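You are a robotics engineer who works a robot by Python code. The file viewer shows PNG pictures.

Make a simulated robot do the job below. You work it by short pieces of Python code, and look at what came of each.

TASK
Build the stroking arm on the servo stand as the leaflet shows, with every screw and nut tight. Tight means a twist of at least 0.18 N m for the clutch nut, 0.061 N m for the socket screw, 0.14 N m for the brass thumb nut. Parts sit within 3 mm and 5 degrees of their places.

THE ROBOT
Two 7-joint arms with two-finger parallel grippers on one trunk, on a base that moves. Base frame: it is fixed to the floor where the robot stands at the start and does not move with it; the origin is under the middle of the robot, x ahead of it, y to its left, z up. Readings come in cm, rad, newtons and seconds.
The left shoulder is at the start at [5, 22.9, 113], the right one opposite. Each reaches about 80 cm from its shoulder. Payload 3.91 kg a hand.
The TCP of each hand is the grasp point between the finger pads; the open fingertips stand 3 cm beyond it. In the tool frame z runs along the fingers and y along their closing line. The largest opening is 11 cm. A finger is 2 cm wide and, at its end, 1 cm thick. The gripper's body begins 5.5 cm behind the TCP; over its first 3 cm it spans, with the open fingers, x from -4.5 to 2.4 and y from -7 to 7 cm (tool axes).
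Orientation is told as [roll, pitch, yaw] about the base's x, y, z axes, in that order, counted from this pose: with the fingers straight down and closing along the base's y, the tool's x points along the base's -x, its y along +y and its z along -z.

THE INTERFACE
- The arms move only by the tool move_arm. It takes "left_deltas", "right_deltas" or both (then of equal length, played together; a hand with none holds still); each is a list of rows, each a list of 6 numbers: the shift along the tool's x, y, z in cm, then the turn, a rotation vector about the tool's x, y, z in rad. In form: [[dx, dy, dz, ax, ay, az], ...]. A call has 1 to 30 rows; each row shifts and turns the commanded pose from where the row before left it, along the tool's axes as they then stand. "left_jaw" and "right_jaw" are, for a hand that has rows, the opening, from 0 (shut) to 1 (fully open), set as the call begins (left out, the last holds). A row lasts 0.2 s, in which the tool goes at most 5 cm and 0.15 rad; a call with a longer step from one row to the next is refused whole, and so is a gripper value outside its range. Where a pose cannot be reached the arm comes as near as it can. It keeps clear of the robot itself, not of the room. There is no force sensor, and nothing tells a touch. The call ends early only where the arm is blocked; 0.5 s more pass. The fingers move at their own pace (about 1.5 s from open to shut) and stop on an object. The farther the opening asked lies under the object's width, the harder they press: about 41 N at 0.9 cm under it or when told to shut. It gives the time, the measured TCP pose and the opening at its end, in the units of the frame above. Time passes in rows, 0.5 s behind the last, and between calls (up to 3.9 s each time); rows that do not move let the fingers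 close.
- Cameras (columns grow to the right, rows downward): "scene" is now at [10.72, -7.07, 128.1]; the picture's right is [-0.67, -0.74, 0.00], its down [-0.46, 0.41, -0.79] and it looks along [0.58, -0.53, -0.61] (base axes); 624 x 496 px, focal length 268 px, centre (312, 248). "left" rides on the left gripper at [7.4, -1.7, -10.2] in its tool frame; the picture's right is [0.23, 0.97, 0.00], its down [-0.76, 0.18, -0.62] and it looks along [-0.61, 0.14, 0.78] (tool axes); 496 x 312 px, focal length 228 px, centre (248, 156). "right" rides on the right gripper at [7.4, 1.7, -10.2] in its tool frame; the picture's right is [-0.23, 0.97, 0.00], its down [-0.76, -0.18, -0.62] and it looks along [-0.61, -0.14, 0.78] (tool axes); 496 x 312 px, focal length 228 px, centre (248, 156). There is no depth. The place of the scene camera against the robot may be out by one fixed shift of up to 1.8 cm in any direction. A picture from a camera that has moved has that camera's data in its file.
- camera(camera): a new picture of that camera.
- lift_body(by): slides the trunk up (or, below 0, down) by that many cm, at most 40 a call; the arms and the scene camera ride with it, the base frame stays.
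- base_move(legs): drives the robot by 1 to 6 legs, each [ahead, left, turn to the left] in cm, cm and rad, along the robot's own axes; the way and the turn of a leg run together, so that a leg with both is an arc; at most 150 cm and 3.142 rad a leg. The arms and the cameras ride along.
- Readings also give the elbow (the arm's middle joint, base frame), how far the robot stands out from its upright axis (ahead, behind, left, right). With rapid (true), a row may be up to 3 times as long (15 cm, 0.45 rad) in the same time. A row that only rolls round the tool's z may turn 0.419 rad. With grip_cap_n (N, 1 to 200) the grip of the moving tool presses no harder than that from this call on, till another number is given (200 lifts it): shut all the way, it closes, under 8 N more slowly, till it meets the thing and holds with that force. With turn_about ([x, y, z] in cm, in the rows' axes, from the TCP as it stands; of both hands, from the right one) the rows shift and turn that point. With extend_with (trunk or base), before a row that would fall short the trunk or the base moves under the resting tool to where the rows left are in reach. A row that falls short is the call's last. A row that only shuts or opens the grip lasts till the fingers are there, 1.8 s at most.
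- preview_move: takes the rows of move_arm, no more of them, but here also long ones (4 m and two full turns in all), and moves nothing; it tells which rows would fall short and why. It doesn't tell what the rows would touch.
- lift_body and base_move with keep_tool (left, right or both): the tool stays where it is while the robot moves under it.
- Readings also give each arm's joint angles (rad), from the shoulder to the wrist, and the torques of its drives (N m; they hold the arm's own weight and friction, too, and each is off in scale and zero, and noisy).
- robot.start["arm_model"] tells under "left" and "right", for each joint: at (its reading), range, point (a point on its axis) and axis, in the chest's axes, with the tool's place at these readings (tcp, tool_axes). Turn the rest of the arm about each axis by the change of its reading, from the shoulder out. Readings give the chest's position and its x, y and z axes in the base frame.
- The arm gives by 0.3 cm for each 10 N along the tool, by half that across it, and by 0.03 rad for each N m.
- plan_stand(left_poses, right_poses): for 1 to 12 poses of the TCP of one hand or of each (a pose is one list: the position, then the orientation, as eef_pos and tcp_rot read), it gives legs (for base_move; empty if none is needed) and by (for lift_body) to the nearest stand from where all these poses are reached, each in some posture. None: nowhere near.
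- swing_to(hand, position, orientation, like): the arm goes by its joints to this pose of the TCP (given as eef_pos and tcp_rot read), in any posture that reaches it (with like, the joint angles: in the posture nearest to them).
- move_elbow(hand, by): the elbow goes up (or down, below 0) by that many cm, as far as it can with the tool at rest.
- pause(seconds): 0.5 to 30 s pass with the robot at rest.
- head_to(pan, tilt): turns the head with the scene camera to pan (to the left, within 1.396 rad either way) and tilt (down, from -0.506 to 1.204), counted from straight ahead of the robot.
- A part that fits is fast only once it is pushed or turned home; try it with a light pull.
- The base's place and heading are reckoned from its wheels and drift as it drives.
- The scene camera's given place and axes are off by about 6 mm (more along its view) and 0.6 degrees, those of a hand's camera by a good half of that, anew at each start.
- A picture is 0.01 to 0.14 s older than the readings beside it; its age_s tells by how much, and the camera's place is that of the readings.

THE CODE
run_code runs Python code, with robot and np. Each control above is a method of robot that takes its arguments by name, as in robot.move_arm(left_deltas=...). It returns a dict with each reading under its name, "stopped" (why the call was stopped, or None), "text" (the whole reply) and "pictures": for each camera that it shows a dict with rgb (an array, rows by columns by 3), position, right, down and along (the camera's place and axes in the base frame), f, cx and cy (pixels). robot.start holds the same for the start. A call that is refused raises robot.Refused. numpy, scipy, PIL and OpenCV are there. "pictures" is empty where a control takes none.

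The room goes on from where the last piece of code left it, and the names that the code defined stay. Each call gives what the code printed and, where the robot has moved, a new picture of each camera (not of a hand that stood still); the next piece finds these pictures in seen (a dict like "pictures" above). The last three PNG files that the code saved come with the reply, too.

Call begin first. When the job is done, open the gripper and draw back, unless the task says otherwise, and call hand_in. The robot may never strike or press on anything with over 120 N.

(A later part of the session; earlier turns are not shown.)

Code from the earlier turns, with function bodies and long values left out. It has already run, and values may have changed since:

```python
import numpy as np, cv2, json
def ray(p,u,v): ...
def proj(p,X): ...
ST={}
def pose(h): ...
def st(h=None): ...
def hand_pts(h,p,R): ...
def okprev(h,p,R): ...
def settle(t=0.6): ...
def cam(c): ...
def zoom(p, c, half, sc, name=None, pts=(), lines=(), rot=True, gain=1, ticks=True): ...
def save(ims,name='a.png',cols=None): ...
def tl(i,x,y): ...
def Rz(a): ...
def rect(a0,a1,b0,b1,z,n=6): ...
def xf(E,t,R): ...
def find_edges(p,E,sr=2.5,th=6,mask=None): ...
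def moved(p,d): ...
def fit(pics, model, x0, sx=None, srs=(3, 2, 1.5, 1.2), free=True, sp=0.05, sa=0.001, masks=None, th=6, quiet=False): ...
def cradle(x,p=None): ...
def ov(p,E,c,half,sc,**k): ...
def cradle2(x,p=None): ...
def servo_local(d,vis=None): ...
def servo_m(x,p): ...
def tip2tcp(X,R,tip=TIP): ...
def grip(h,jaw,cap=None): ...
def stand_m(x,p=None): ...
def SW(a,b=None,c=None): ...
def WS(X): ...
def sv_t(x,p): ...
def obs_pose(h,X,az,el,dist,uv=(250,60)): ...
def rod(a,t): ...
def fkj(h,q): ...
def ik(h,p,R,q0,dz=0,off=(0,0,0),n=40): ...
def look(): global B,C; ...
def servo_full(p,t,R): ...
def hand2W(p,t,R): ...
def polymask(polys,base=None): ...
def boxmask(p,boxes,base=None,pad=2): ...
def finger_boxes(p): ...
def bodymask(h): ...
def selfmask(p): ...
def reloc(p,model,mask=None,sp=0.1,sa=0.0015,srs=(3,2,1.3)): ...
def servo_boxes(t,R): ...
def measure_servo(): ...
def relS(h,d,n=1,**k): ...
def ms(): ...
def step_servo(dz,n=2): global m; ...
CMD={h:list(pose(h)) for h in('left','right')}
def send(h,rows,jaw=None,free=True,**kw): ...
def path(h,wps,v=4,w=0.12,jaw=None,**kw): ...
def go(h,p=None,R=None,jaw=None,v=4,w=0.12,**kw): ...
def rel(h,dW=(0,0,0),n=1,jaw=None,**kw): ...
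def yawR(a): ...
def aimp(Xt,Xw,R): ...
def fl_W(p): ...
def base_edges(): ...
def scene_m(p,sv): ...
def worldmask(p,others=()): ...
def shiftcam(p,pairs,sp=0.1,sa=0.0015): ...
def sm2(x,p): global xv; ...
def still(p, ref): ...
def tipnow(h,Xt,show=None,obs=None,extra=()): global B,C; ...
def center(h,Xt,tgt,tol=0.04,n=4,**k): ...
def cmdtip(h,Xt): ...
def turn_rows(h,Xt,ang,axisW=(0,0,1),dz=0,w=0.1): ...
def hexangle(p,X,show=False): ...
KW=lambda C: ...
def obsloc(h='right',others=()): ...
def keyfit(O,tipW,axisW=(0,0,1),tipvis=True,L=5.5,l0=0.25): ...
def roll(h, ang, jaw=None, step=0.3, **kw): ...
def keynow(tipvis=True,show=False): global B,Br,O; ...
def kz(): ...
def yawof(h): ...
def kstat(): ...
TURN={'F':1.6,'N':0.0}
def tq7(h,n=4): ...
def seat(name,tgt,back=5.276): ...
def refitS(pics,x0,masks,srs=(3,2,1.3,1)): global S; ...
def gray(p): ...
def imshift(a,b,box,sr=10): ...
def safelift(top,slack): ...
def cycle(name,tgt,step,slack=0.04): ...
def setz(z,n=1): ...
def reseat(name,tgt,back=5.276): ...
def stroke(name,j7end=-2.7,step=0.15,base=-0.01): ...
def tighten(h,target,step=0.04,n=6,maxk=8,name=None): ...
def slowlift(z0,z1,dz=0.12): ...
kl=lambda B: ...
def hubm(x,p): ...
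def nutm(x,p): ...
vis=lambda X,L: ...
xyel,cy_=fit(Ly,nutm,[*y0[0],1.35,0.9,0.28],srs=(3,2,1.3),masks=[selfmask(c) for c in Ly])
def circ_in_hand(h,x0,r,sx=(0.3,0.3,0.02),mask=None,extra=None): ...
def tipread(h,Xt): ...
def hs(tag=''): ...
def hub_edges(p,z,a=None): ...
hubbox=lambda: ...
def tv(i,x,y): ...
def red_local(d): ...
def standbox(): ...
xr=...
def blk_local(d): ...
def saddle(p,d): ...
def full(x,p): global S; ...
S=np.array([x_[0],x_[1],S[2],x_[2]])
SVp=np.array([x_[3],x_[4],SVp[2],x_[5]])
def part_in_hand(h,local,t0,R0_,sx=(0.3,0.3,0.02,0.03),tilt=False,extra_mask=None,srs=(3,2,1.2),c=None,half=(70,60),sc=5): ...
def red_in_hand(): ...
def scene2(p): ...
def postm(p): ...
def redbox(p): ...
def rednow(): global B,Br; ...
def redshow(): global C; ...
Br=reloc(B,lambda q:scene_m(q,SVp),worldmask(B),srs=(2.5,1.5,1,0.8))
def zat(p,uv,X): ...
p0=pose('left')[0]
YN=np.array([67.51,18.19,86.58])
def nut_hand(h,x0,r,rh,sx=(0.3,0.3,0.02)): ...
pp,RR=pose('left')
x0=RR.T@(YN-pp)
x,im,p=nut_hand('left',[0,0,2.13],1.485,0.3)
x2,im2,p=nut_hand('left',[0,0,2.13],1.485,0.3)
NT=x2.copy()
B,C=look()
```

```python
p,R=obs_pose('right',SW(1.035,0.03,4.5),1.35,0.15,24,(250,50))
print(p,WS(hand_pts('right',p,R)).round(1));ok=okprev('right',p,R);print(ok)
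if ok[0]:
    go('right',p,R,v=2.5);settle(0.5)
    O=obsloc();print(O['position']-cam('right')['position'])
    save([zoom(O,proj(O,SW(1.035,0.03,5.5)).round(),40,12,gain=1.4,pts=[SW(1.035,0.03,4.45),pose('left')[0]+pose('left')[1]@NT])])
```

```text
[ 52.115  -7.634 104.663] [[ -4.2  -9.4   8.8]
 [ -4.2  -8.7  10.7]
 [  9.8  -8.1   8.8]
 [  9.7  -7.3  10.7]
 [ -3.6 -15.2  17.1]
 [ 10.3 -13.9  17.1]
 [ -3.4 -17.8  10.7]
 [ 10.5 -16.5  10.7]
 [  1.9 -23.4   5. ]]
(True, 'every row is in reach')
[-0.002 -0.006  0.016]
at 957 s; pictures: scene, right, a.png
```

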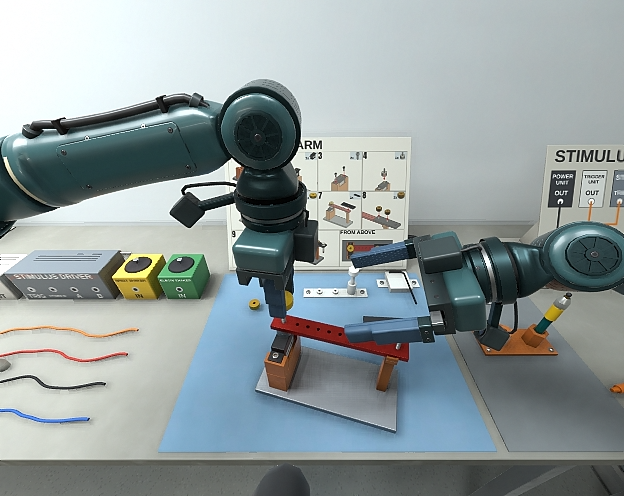

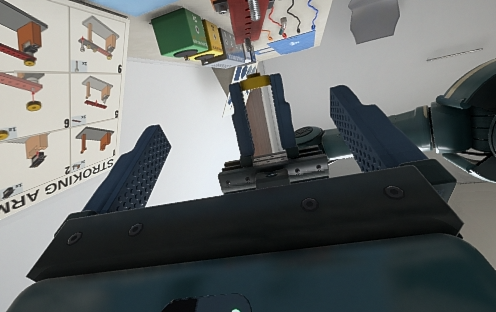

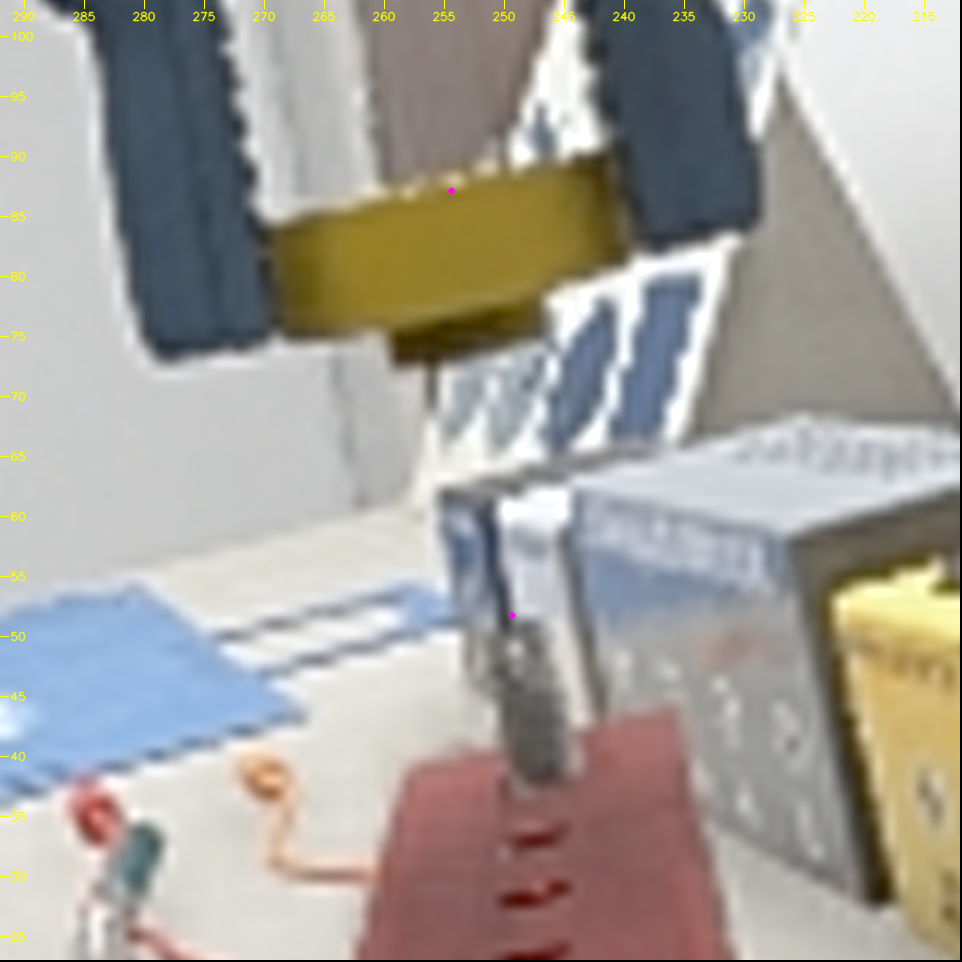

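```python
RP=[];RO=[]
rel('left',[0,0,1.5],1)
for ya in (-1.84,-0.27,1.25):
    roll('left',ya-yawof('left'));settle(0.6)
    RP.append(cam('left'));RO.append(cam('right'))
save([zoom(p,(248,110),(150,105),2.4,gain=1.2) for p in RP],cols=2)
```

```text
at 963 s; pictures: scene, left, a.png
```

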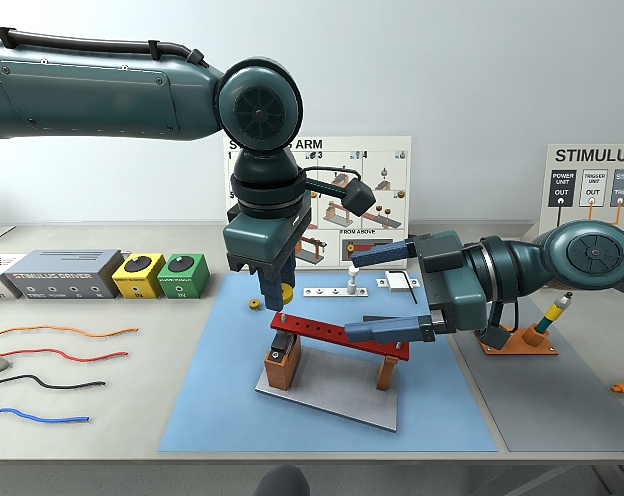

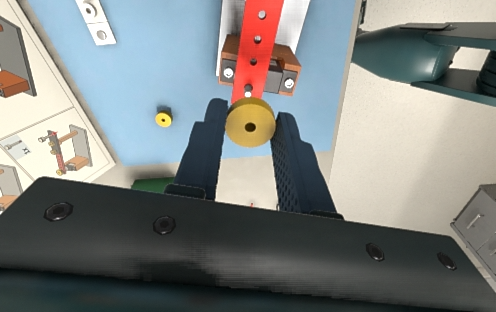

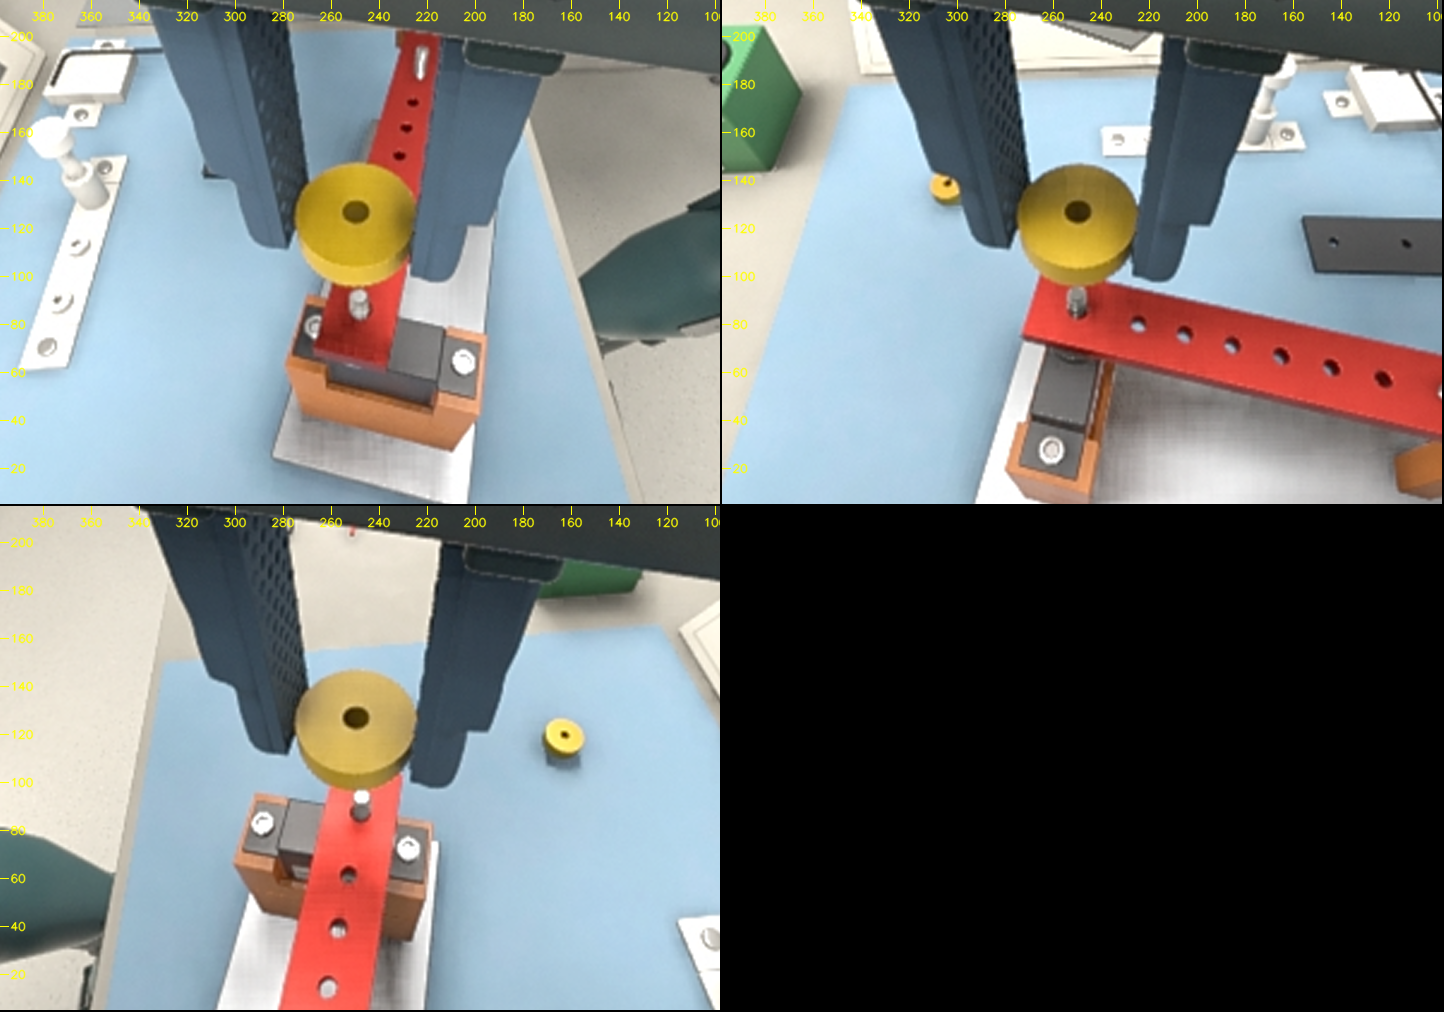

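```python
def redR(r): return Rz(S[3]-np.pi/2+r[3])
def redW(r): return xf(red_local(xr[4:]),SW(r[0],r[1],r[2]),redR(r))
RA=np.array([1.035,0.03,3.32,0.0])
def redbox(r): return (SW(r[0],r[1],r[2]),redR(r),(-1.56,-1.19,-0.8),(16.92,1.19,0))
def vis(p,E,boxes,pad=1):
    m=boxmask(p,boxes,pad=pad);uv=np.round(proj(p,E[:,:3])).astype(int)
    ok=(uv[:,0]>=0)&(uv[:,0]<496)&(uv[:,1]>=0)&(uv[:,1]<312);v=np.zeros(len(E),bool);v[ok]=m[uv[ok,1],uv[ok,0]]>0;return v
def standvis(p,boxes=None):
    hubb=(SW(1.035,0.03,0),Rz(S[3]),(-1.2,-1.2,0.8),(1.2,1.2,2.55))
    return vis(p,scene_m(p,SVp),[redbox(RA),hubb] if boxes is None else boxes)
def nutbox(p,N,r=1.5): return (p['tcp'],p['R'],(N[0]-r,N[1]-r,N[2]),(N[0]+r,N[1]+r,N[2]+0.95))
for p in RP: p['_v']=standvis(p)
masks=[boxmask(p,[nutbox(p,NT)],selfmask(p)) for p in RP]
mod=lambda x,p:np.vstack([scene_m(p,SVp)[p['_v']],redW(x)])
x,cs=fit(RP,mod,RA,sx=[.3,.3,.3,.05],masks=masks,sp=0.1,srs=(3,2,1.3,1))
for p,c in zip(RP,cs): print((c['position']-p['position']).round(3),WS(c['tcp']+c['R']@NT),WS(p['tcp']+p['R']@NT))
save([ov(c,mod(x,c),(248,70),(110,65),3.3,gain=1.2) for c in cs],cols=2)
save([zoom(o,(252,85),(35,45),6,gain=1.3) for o in RO],'b.png')
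```

```text
fit [ 0.978 -0.016  3.314 -0.008] sd [0.008 0.007 0.021 0.001] n 452 med 0.24
[-0.018  0.059  0.003] [ 1.108 -0.041  9.301] [ 1.139 -0.091  9.297]
[-0.078  0.055  0.07 ] [ 0.997 -0.032  9.31 ] [ 1.088 -0.076  9.239]
[-0.023  0.049  0.009] [ 0.893 -0.056  9.172] [ 0.923 -0.099  9.163]
at 963 s; pictures: a.png, b.png
```

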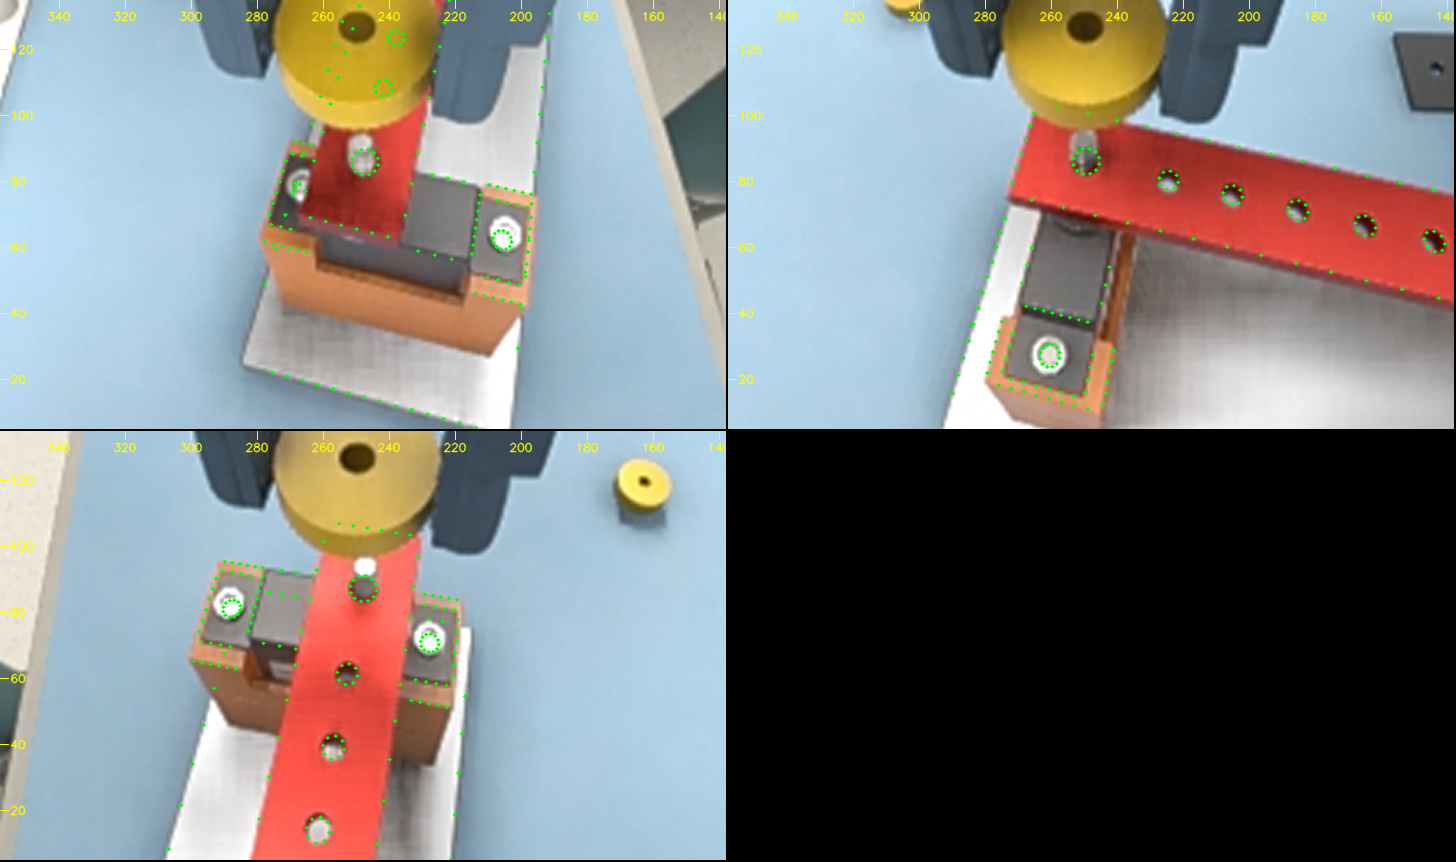

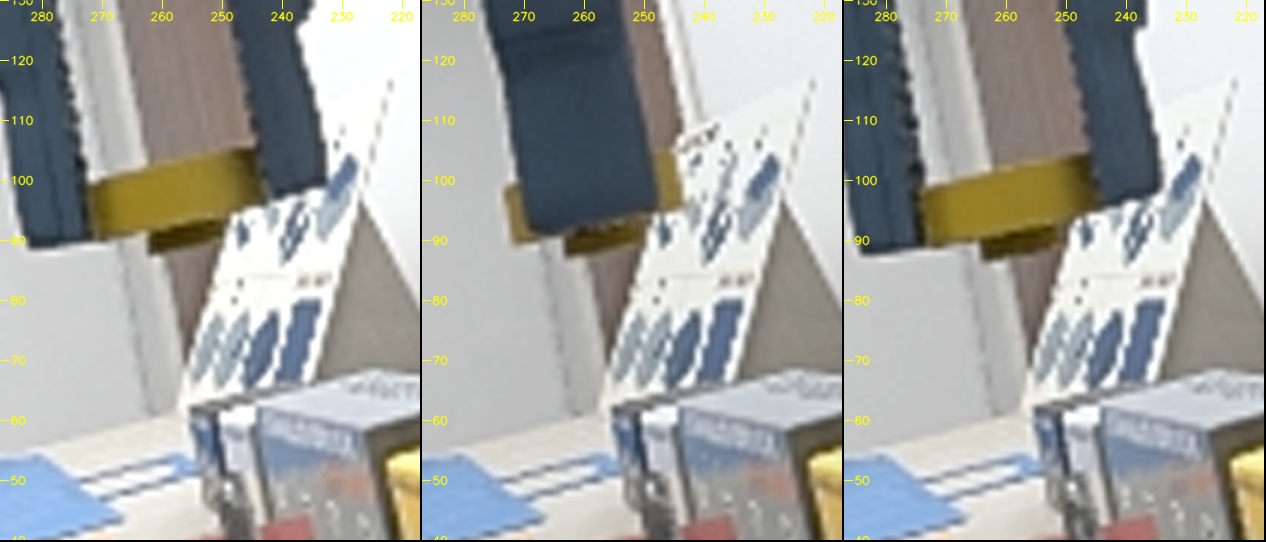

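```python
RA=x.copy()
def hloc(h,boxes_tool=(),hide=None,extraE=None):
    p=cam(h);v=standvis(p,hide)
    m=boxmask(p,[(p['tcp'],p['R'],lo,hi) for lo,hi in boxes_tool],selfmask(p))
    M=lambda q:np.vstack([scene_m(q,SVp)[v],redW(RA) if extraE is None else extraE])
    c=reloc(p,M,m,sp=0.1,srs=(2.5,1.5,1));c['_E']=M(c);return c
def nb(N,r=1.5): return [((N[0]-r,N[1]-r,N[2]),(N[0]+r,N[1]+r,N[2]+0.95))]
def nutnow(h,N,r=1.5,**k):
    c=hloc(h,nb(N,r),**k);return WS(c['tcp']+c['R']@N),c
STUD=np.array([1.02,0.01])
m,c=nutnow('left',NT);print(m)
relS('left',[STUD[0]-m[0],STUD[1]-m[1],6.0-m[2]],3);settle(0.5)
for i in range(4):
    m,c=nutnow('left',NT);print(m);e=STUD-m[:2]
    if np.linalg.norm(e)<0.035 or i==3: break
    relS('left',[e[0]*.7,e[1]*.7,0],free=False)
O=cam('right')
save([ov(c,c['_E'],(248,90),(70,65),5,gain=1.2),zoom(O,(250,55),25,13,gain=1.4)]);st()
```

```text
[ 0.891 -0.061  9.185]
[ 1.087 -0.021  6.205]
[ 1.095 -0.017  6.201]
[0.976 0.093 6.117]
[1.085 0.006 6.185]
left pos [ 53.29   3.64 101.99] rpy [0.003 0.001 1.247] gap 2.91 q [1.953, 0.382, -1.728, 1.911, 1.906, -1.449, 2.726] elb [ 49.  33. 124.]
right pos [ 51.93  -7.92 104.6 ] rpy [-0.003 -1.181  1.403] gap 11.01 q [1.679, 1.223, -1.752, 2.327, 2.269, -0.419, -0.798] elb [ 34. -51. 114.]
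t 965.4 chest [ 16.33   0.57 113.5 ]
at 965 s; pictures: scene, left, a.png
```

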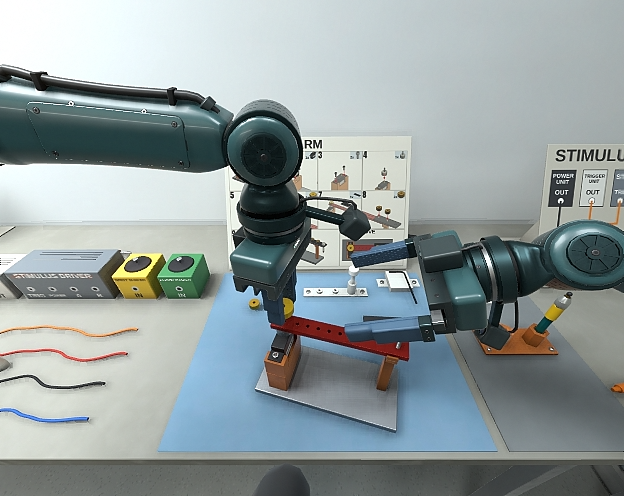

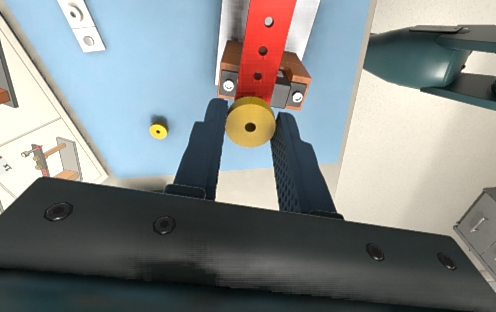

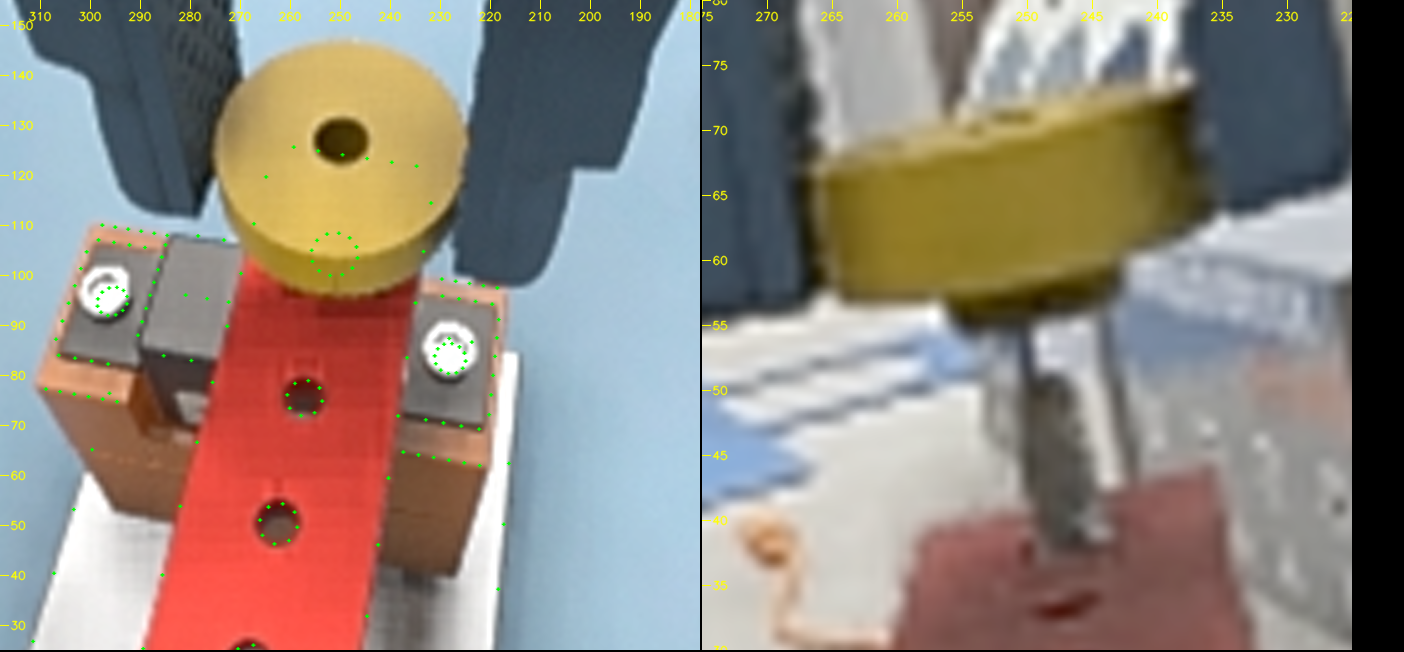

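```python
def yelpos(O,box=(225,280,35,80)):
    im=O['rgb'].astype(float);u0,u1,v0,v1=box;s=im[v0:v1,u0:u1]
    w=np.clip(((s[...,0]+s[...,1])/2-s[...,2]-12)/25,0,1)*(s[...,1]>0.72*s[...,0])*(s[...,2]<0.62*s[...,1])
    vv,uu=np.mgrid[v0:v1,u0:u1];return np.array([(w*uu).sum()/w.sum(),(w*vv).sum()/w.sum(),w.sum()])
print(yelpos(O).round(2),ST['left_joint torques'])
for i in range(5):
    rel('left',[0,0,-0.15],1,free=False);O=cam('right')
    print(i,'cmd',WS(CMD['left'][0]).round(2),'read',WS(pose('left')[0]).round(2),yelpos(O).round(2),ST['left_joint torques'])
m,c=nutnow('left',NT);print(m)
save([ov(c,c['_E'],(248,90),(70,65),5,gain=1.2),zoom(O,(250,55),25,13,gain=1.4)])
```

```text
[251.9   64.16 359.88] [16.24, 0.71, 4.65, -2.08, 0.15, -0.14, 0.02]
0 cmd [1.15 0.04 8.05] read [ 1.02 -0.03  8.08] [252.54  62.34 345.82] [16.81, 1.89, 4.94, -1.73, 0.09, -0.01, 0.06]
1 cmd [1.15 0.04 7.9 ] read [1.02 0.08 7.99] [252.06  61.12 360.7 ] [16.21, 1.14, 4.27, -1.54, 0.03, 0.06, 0.02]
2 cmd [1.15 0.04 7.75] read [ 1.17 -0.08  7.73] [251.28  58.23 369.66] [16.48, 1.05, 4.58, -1.04, 0.07, -0.01, 0.05]
3 cmd [1.15 0.04 7.6 ] read [1.11 0.06 7.55] [251.15  56.56 374.02] [16.36, 0.87, 4.52, -1.95, 0.1, 0.06, 0.04]
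4 cmd [1.15 0.04 7.45] read [1.11 0.04 7.48] [250.52  55.33 390.08] [16.32, 1.28, 4.56, -1.51, 0.1, 0.09, 0.03]
[ 1.022 -0.001  5.365]
at 968 s; pictures: scene, left, a.png
```

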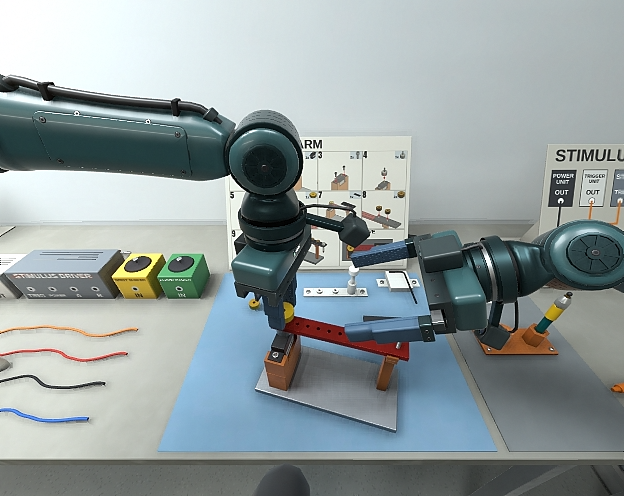

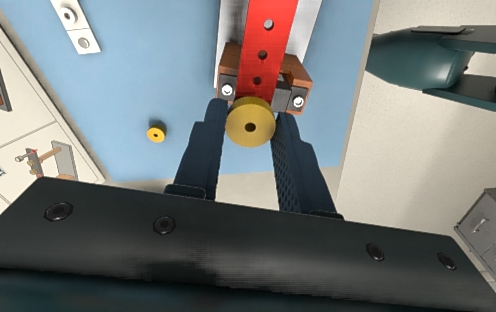

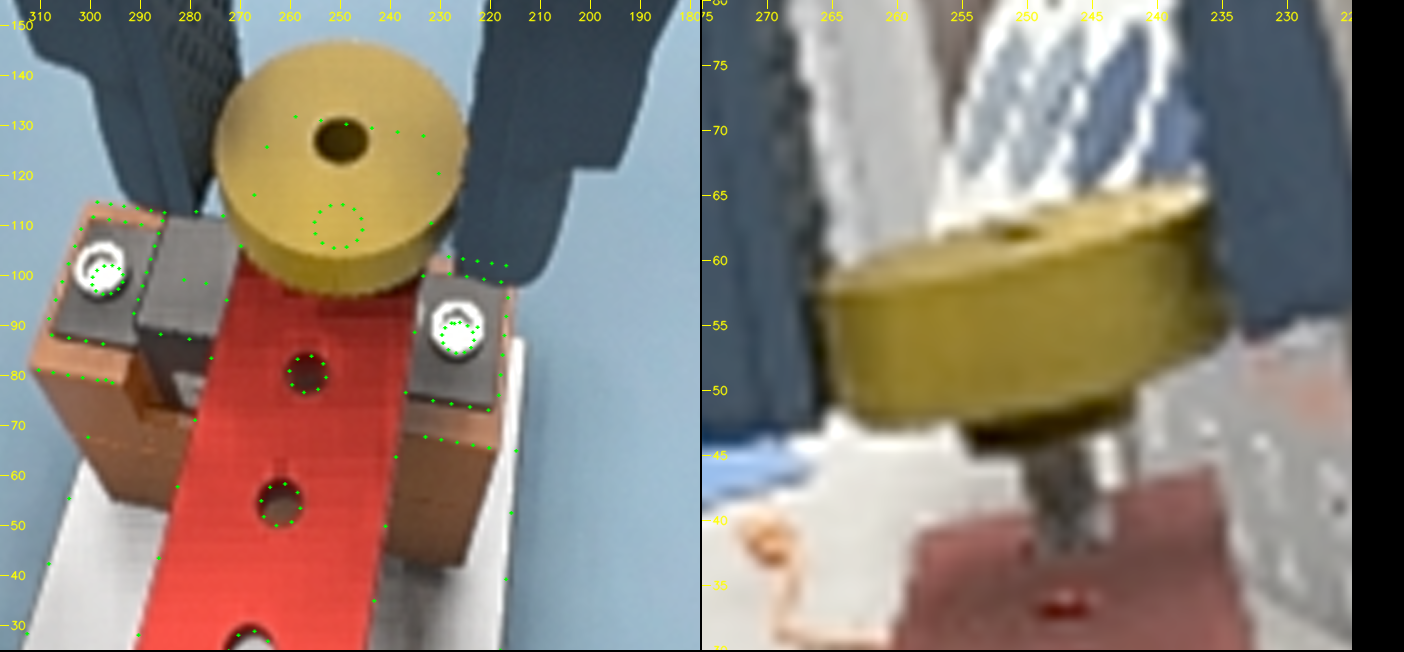

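```python
for i in range(5):
    rel('left',[0,0,-0.1],1,free=False);O=cam('right')
    print(i,'cmd',WS(CMD['left'][0]).round(2),'read',WS(pose('left')[0]).round(2),yelpos(O).round(2),ST['left_joint torques'])
    if ST['left_joint torques'][0]<14.6: break
m,c=nutnow('left',NT);print(m)
save([ov(c,c['_E'],(248,90),(70,65),5,gain=1.2),zoom(O,(250,55),25,13,gain=1.4)])
```

```text
0 cmd [1.15 0.04 7.35] read [1.16 0.13 7.36] [250.55  54.37 392.82] [16.67, 1.49, 4.47, -1.23, 0.05, 0.04, 0.02]
1 cmd [1.15 0.04 7.25] read [1.05 0.12 7.39] [250.47  53.71 397.18] [17.49, 1.98, 4.55, -1.35, 0.19, -0.06, 0.0]
2 cmd [1.15 0.04 7.15] read [1.1  0.15 7.18] [250.28  51.6  394.24] [17.14, 0.43, 4.87, -2.23, 0.18, 0.64, 0.03]
3 cmd [1.15 0.04 7.05] read [1.1  0.15 7.18] [250.14  51.42 396.4 ] [15.26, 0.69, 4.74, -1.5, 0.04, 0.87, 0.02]
4 cmd [1.15 0.04 6.95] read [1.1  0.15 7.18] [250.16  51.6  390.48] [14.1, 0.42, 3.75, -1.07, 0.01, 1.0, 0.03]
[1.011 0.059 5.013]
at 971 s; pictures: scene, left, a.png
```

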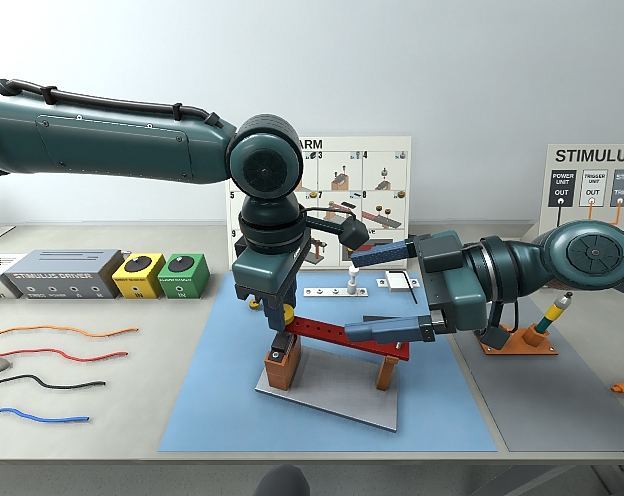

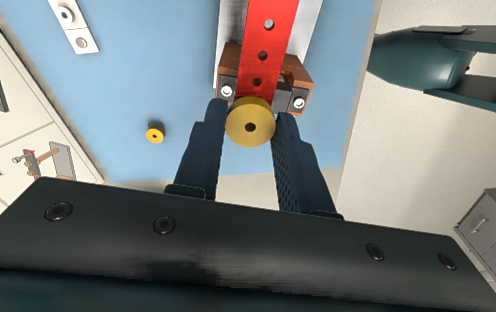

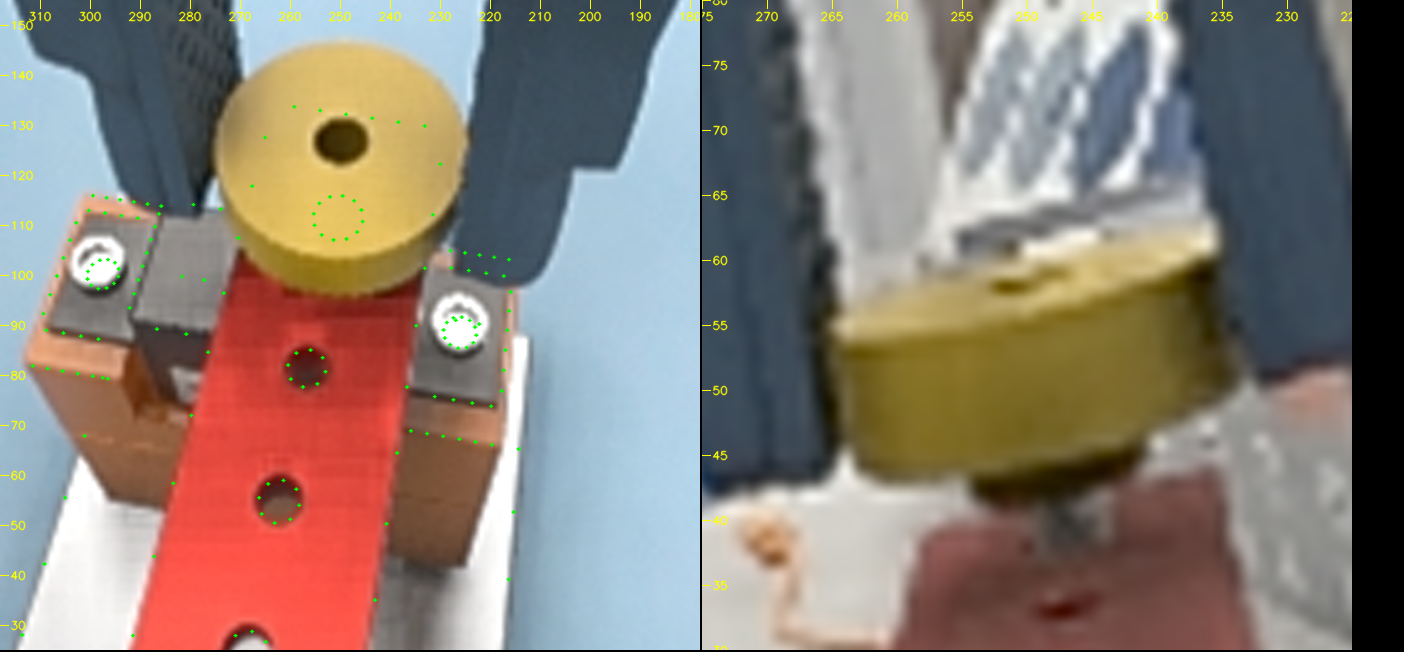

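```python
relS('left',[0,0.02,0.1],1,free=False)
TURN['yel']=0
def stroke(h,ang,name,pitch=0.08,parts=3,lim=0.12,step=0.25,obs=None):
    for k in range(parts):
        a=ang/parts;n=int(np.ceil(a/step))
        send(h,[[0,0,pitch*a/n/2/np.pi,0,0,a/n]]*n,free=False);TURN[name]+=a
        tq=ST[h+'_joint torques']
        print(' turns %.2f'%(TURN[name]/6.283),'j7',ST[h+'_joint angles'][6],'read',WS(pose(h)[0]).round(2),tq,'' if obs is None else obs().round(2))
        if abs(tq[6])>lim: return False
    return True
stroke('left',5.45,'yel',parts=5,obs=lambda:yelpos(cam('right')))
m,c=nutnow('left',NT);print(m);O=cam('right')
save([ov(c,c['_E'],(248,90),(70,65),5,gain=1.2),zoom(O,(250,55),25,13,gain=1.4)]);st()
```

```text
turns 0.17 j7 1.677 read [1.1  0.13 7.16] [15.13, 0.97, 4.06, -0.02, 0.3, 0.05, -0.03] [258.52  50.66 165.52]
 turns 0.35 j7 0.595 read [1.1  0.11 7.14] [15.54, 0.21, 4.15, -0.54, 0.19, -0.16, -0.04] [242.69  53.51 237.82]
 turns 0.52 j7 -0.482 read [ 1.03 -0.    7.09] [16.1, 0.6, 4.79, -1.28, -0.73, 0.69, -0.01] [250.74  50.79 374.26]
 turns 0.69 j7 -1.569 read [1.02 0.03 7.07] [17.6, 1.4, 5.0, -1.13, -0.66, -0.16, -0.03] [259.54  49.73 110.58]
 turns 0.87 j7 -2.655 read [1.02 0.05 7.05] [16.27, 0.74, 4.74, -1.16, -0.55, -0.15, 0.0] [243.26  52.4  274.96]
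[1.032 0.037 4.96 ]
left pos [ 53.15   3.68 100.82] rpy [ 0.001 -0.003  2.079] gap 2.91 q [1.623, 0.387, -1.44, 1.927, 1.674, -1.7, -2.655] elb [ 51.  33. 116.]
right pos [ 51.89  -7.91 104.62] rpy [-0.007 -1.181  1.405] gap 11.01 q [1.66, 1.222, -1.759, 2.325, 2.265, -0.408, -0.819] elb [ 34. -51. 115.]
t 978.1 chest [ 16.2    0.48 114.11]
at 978 s; pictures: scene, left, a.png
```

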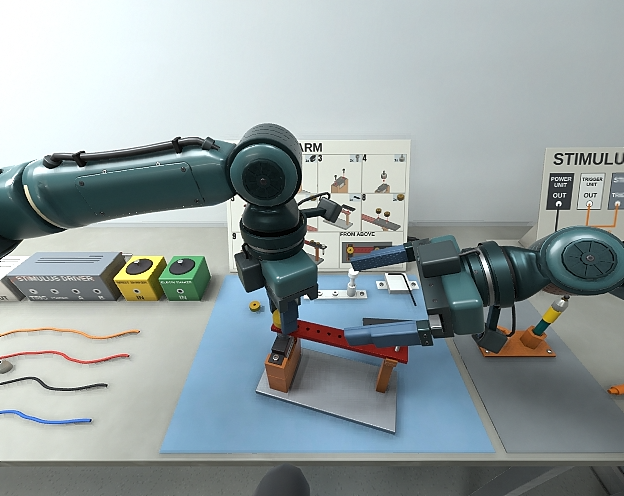

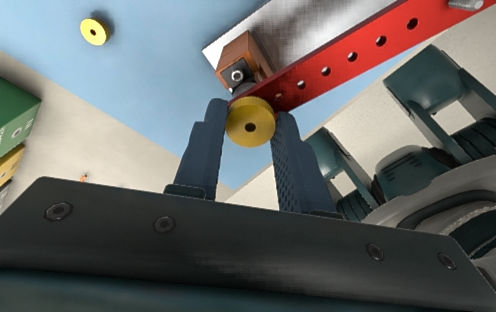

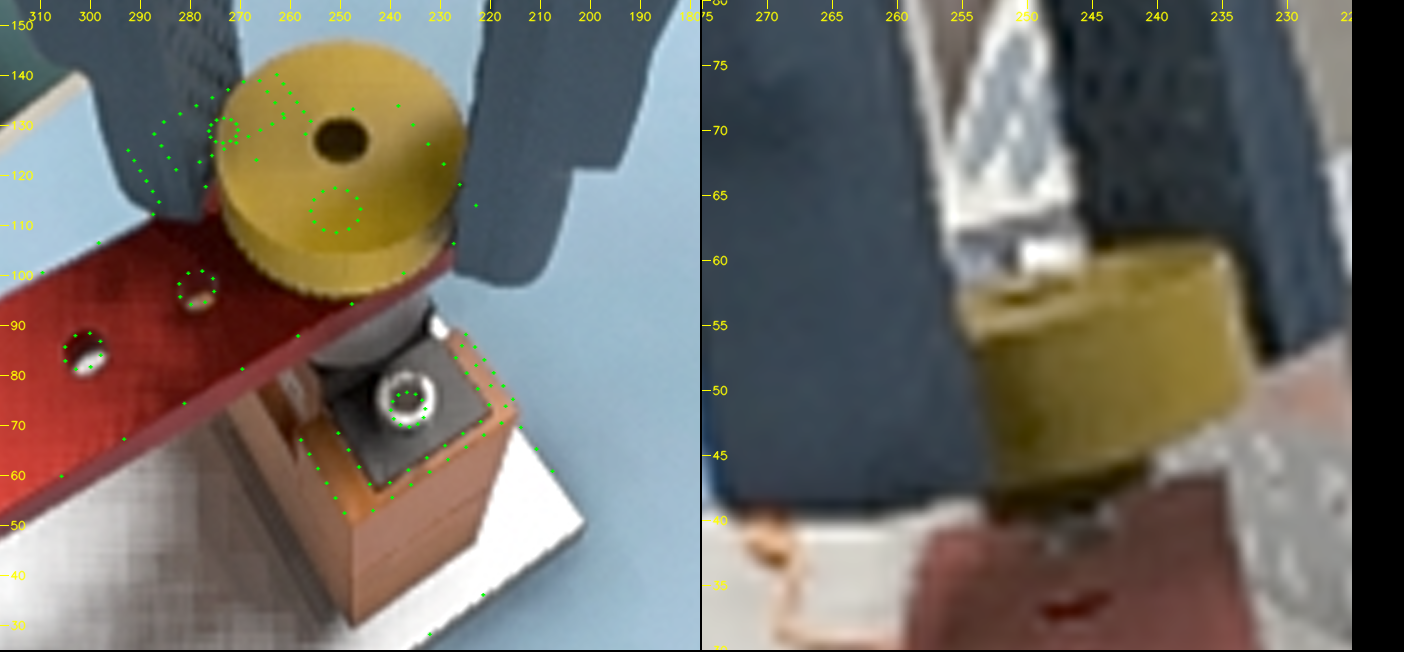

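```python
def regrip(h,back,r,rh,ref,jaw=0.4,cap=20,tol=0.06):
    g=grip(h,jaw)
    if g<2*r+0.8: settle(0.5)
    roll(h,back,step=0.38,free=False);settle(0.5)
    for i in range(3):
        x,im,p=nut_hand(h,ref,r,rh,sx=(.3,.3,.15));e=x-ref;print('  nut in hand',x.round(3))
        if np.linalg.norm(e[:2])<tol and abs(e[2])<0.1 or i==2: break
        send(h,[[e[0]*0.7,e[1]*0.7,e[2]*0.6,0,0,0]],free=False)
    g=grip(h,0,cap);settle(0.5);print('  gap',ST[h+'_finger_gap'],ST[h+'_joint torques'])
    return im
REF=np.array([-0.01,0.035,2.14])
im=regrip('left',5.45,1.485,0.3,REF)
m,c=nutnow('left',NT);print(m);O=cam('right');print(yelpos(O))
stroke('left',5.45,'yel',parts=4)
m,c2=nutnow('left',NT);print(m)
save([im,ov(c,c['_E'],(248,90),(70,65),4,gain=1.2),zoom(O,(250,55),25,10,gain=1.4)])
```

```text
nut in hand [-0.142  0.151  2.264]
  nut in hand [-0.07   0.12   2.271]
  nut in hand [-0.006 -0.025  2.184]
  gap 2.86 [16.64, 0.61, 4.71, 0.11, 0.86, -0.23, 0.06]
[1.004 0.152 4.828]
[250.454  50.779 391.92 ]
 turns 1.08 j7 1.419 read [1.28 0.09 6.88] [16.36, 1.27, 4.2, 0.65, 1.19, -1.29, -0.05] 
 turns 1.30 j7 0.077 read [ 1.22 -0.19  6.91] [17.6, 2.02, 3.81, 0.93, 0.84, -2.4, -0.04] 
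 turns 1.52 j7 -1.281 read [0.96 0.08 6.92] [17.9, 1.93, 3.94, -0.73, -0.15, -1.39, -0.05] 
 turns 1.73 j7 -2.642 read [0.99 0.27 6.74] [20.76, 0.67, 6.29, 0.03, 0.3, -0.31, 0.03] 
[0.935 0.118 4.749]
at 992 s; pictures: scene, a.png
```

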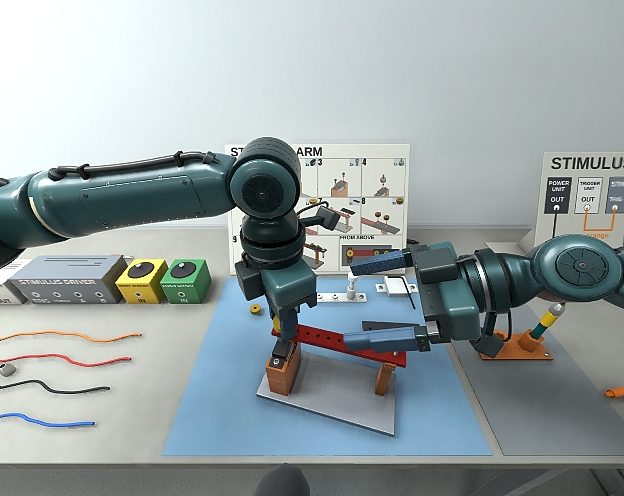

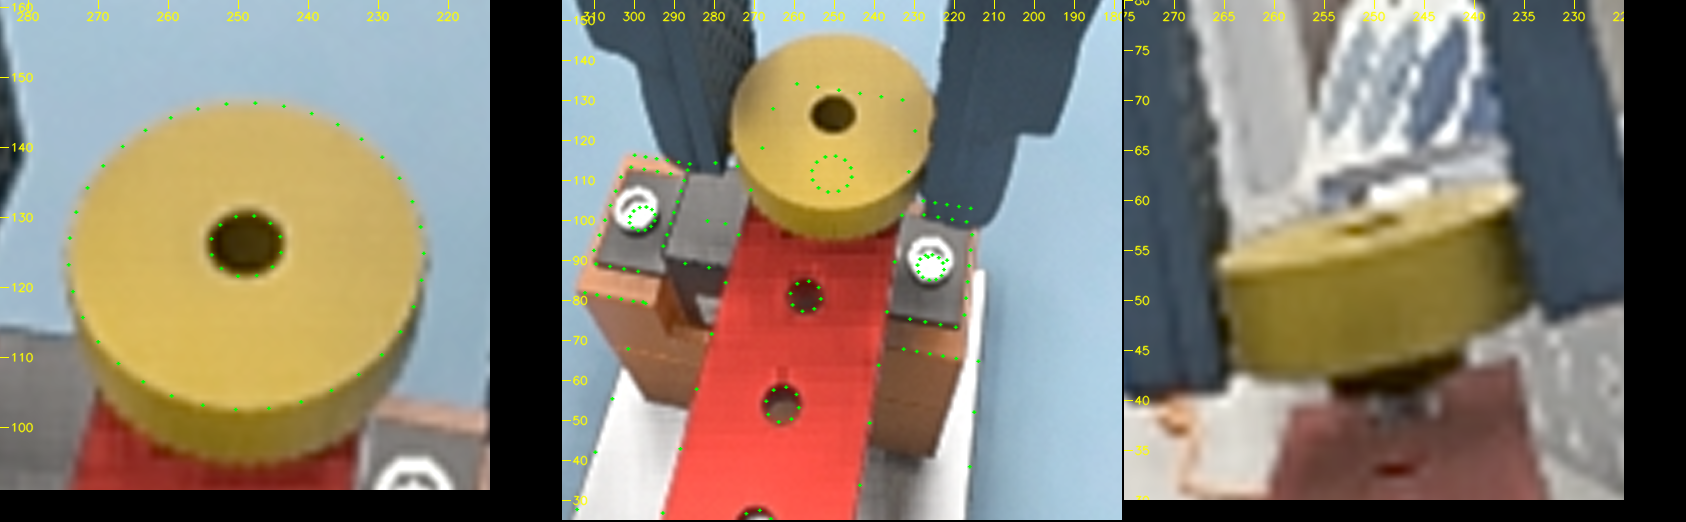

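```python
print('cmd',WS(CMD['left'][0]))
grip('left',0.4);roll('left',5.45,step=0.38,free=False)
c0=WS(CMD['left'][0]);relS('left',np.array([1.13,0.05,6.93])-c0,free=False);settle(0.5)
m,c=nutnow('left',NT);print(m,'cam shift',(c['position']-cam('left')['position']).round(3),'read',WS(pose('left')[0]))
x,im,p=nut_hand('left',REF,1.485,0.3,sx=(.3,.3,.01));print(x)
O=cam('right');print(yelpos(O))
save([im,ov(c,c['_E'],(248,90),(70,65),4,gain=1.2),zoom(O,(250,55),25,10,gain=1.4)]);st()
```

```text
cmd [1.015 0.198 6.754]
[ 1.046 -0.005  5.044] cam shift [-0.013 -0.02   0.028] read [1.149 0.009 7.083]
[0.017 0.058 2.145]
[249.328  49.797 404.18 ]
left pos [ 53.27   3.61 100.85] rpy [0.004 0.    1.251] gap 4.43 q [1.766, 0.394, -1.614, 1.93, 1.756, -1.539, 2.779] elb [ 50.  34. 121.]
right pos [ 52.17  -7.79 104.56] rpy [-0.002 -1.182  1.401] gap 11.01 q [1.637, 1.22, -1.765, 2.321, 2.264, -0.396, -0.843] elb [ 34. -51. 115.]
t 998.0 chest [ 16.23   0.49 114.81]
at 998 s; pictures: scene, left, a.png
```

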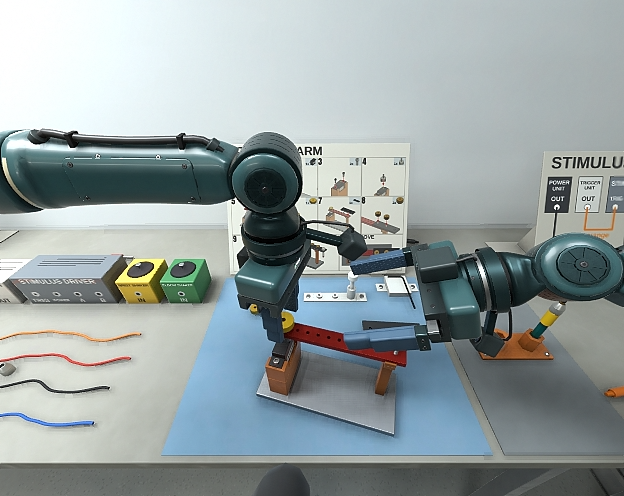

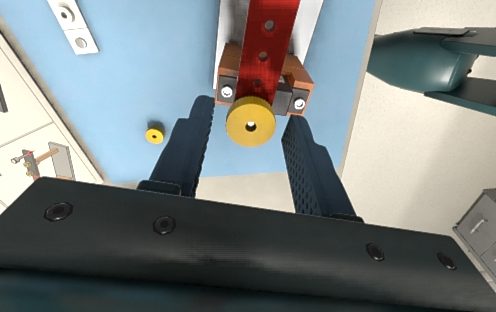

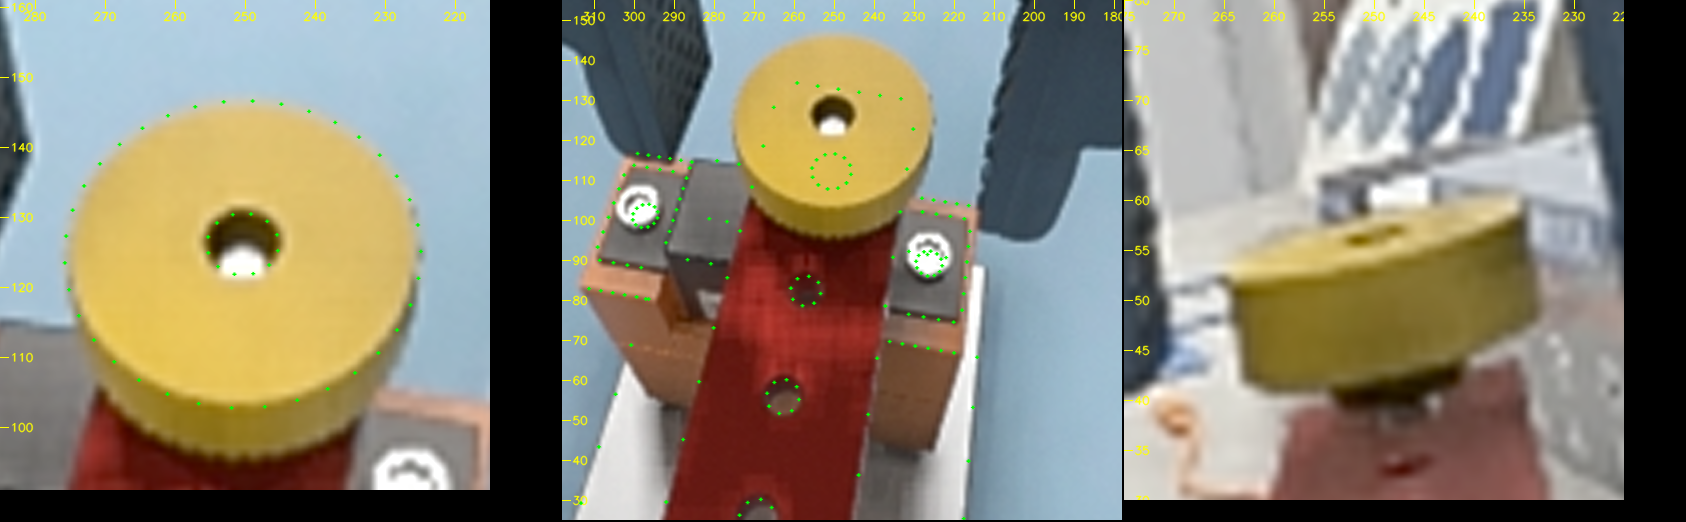

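```python
def cenh(h,N,tgt,tol=0.05,tolz=0.12,n=4,r=1.5,**k):
    for i in range(n):
        m,c=nutnow(h,N,r,**k);e=np.array(tgt)-m;print('  at',m.round(3))
        if (np.linalg.norm(e[:2])<tol and abs(e[2])<tolz) or i==n-1: break
        relS(h,e*[0.6,0.6,0.6],free=False)
    return m,c
m,c=cenh('left',NT,[1.012,0.055,4.86])
grip('left',0,20);settle(0.5);print(ST['left_joint torques'],WS(CMD['left'][0]))
stroke('left',5.45,'yel',pitch=0.09,parts=4)
grip('left',0.4);roll('left',5.45,step=0.38,free=False);settle(0.5)
O=cam('right');print(yelpos(O))
m,c=nutnow('left',NT);print(m)
save([ov(c,c['_E'],(248,90),(70,65),4,gain=1.2),zoom(O,(250,55),25,10,gain=1.4)]);st()
```

```text
at [ 1.042 -0.011  5.063]
  at [0.905 0.078 4.885]
  at [1.017 0.024 4.784]
[17.9, 1.32, 4.78, -1.62, -0.65, 0.03, 0.05] [1.176 0.076 6.794]
 turns 1.95 j7 1.429 read [1.14 0.11 6.81] [20.38, 1.26, 6.11, -2.33, -0.51, -0.37, 0.0] 
 turns 2.17 j7 0.07 read [1.19 0.13 6.81] [21.02, 1.5, 7.06, -1.96, -0.57, -0.36, -0.01] 
 turns 2.39 j7 -1.285 read [1.18 0.13 6.82] [21.5, 1.03, 7.57, -0.43, -0.1, -0.33, -0.05] 
 turns 2.60 j7 -2.651 read [1.17 0.11 6.81] [20.17, 2.35, 6.32, 0.55, -0.13, -0.74, 0.01] 
[248.938  48.909 407.12 ]
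[1.085 0.04  4.957]
left pos [ 53.34   3.72 100.72] rpy [ 0.003 -0.001  1.254] gap 4.41 q [1.744, 0.396, -1.604, 1.932, 1.735, -1.55, 2.784] elb [ 50.  34. 120.]
right pos [ 52.17  -7.8  104.56] rpy [-0.002 -1.182  1.401] gap 11.01 q [1.611, 1.22, -1.749, 2.321, 2.251, -0.396, -0.841] elb [ 34. -50. 115.]
t 1012.7 chest [ 16.34   0.52 115.18]
at 1013 s; pictures: scene, a.png
```

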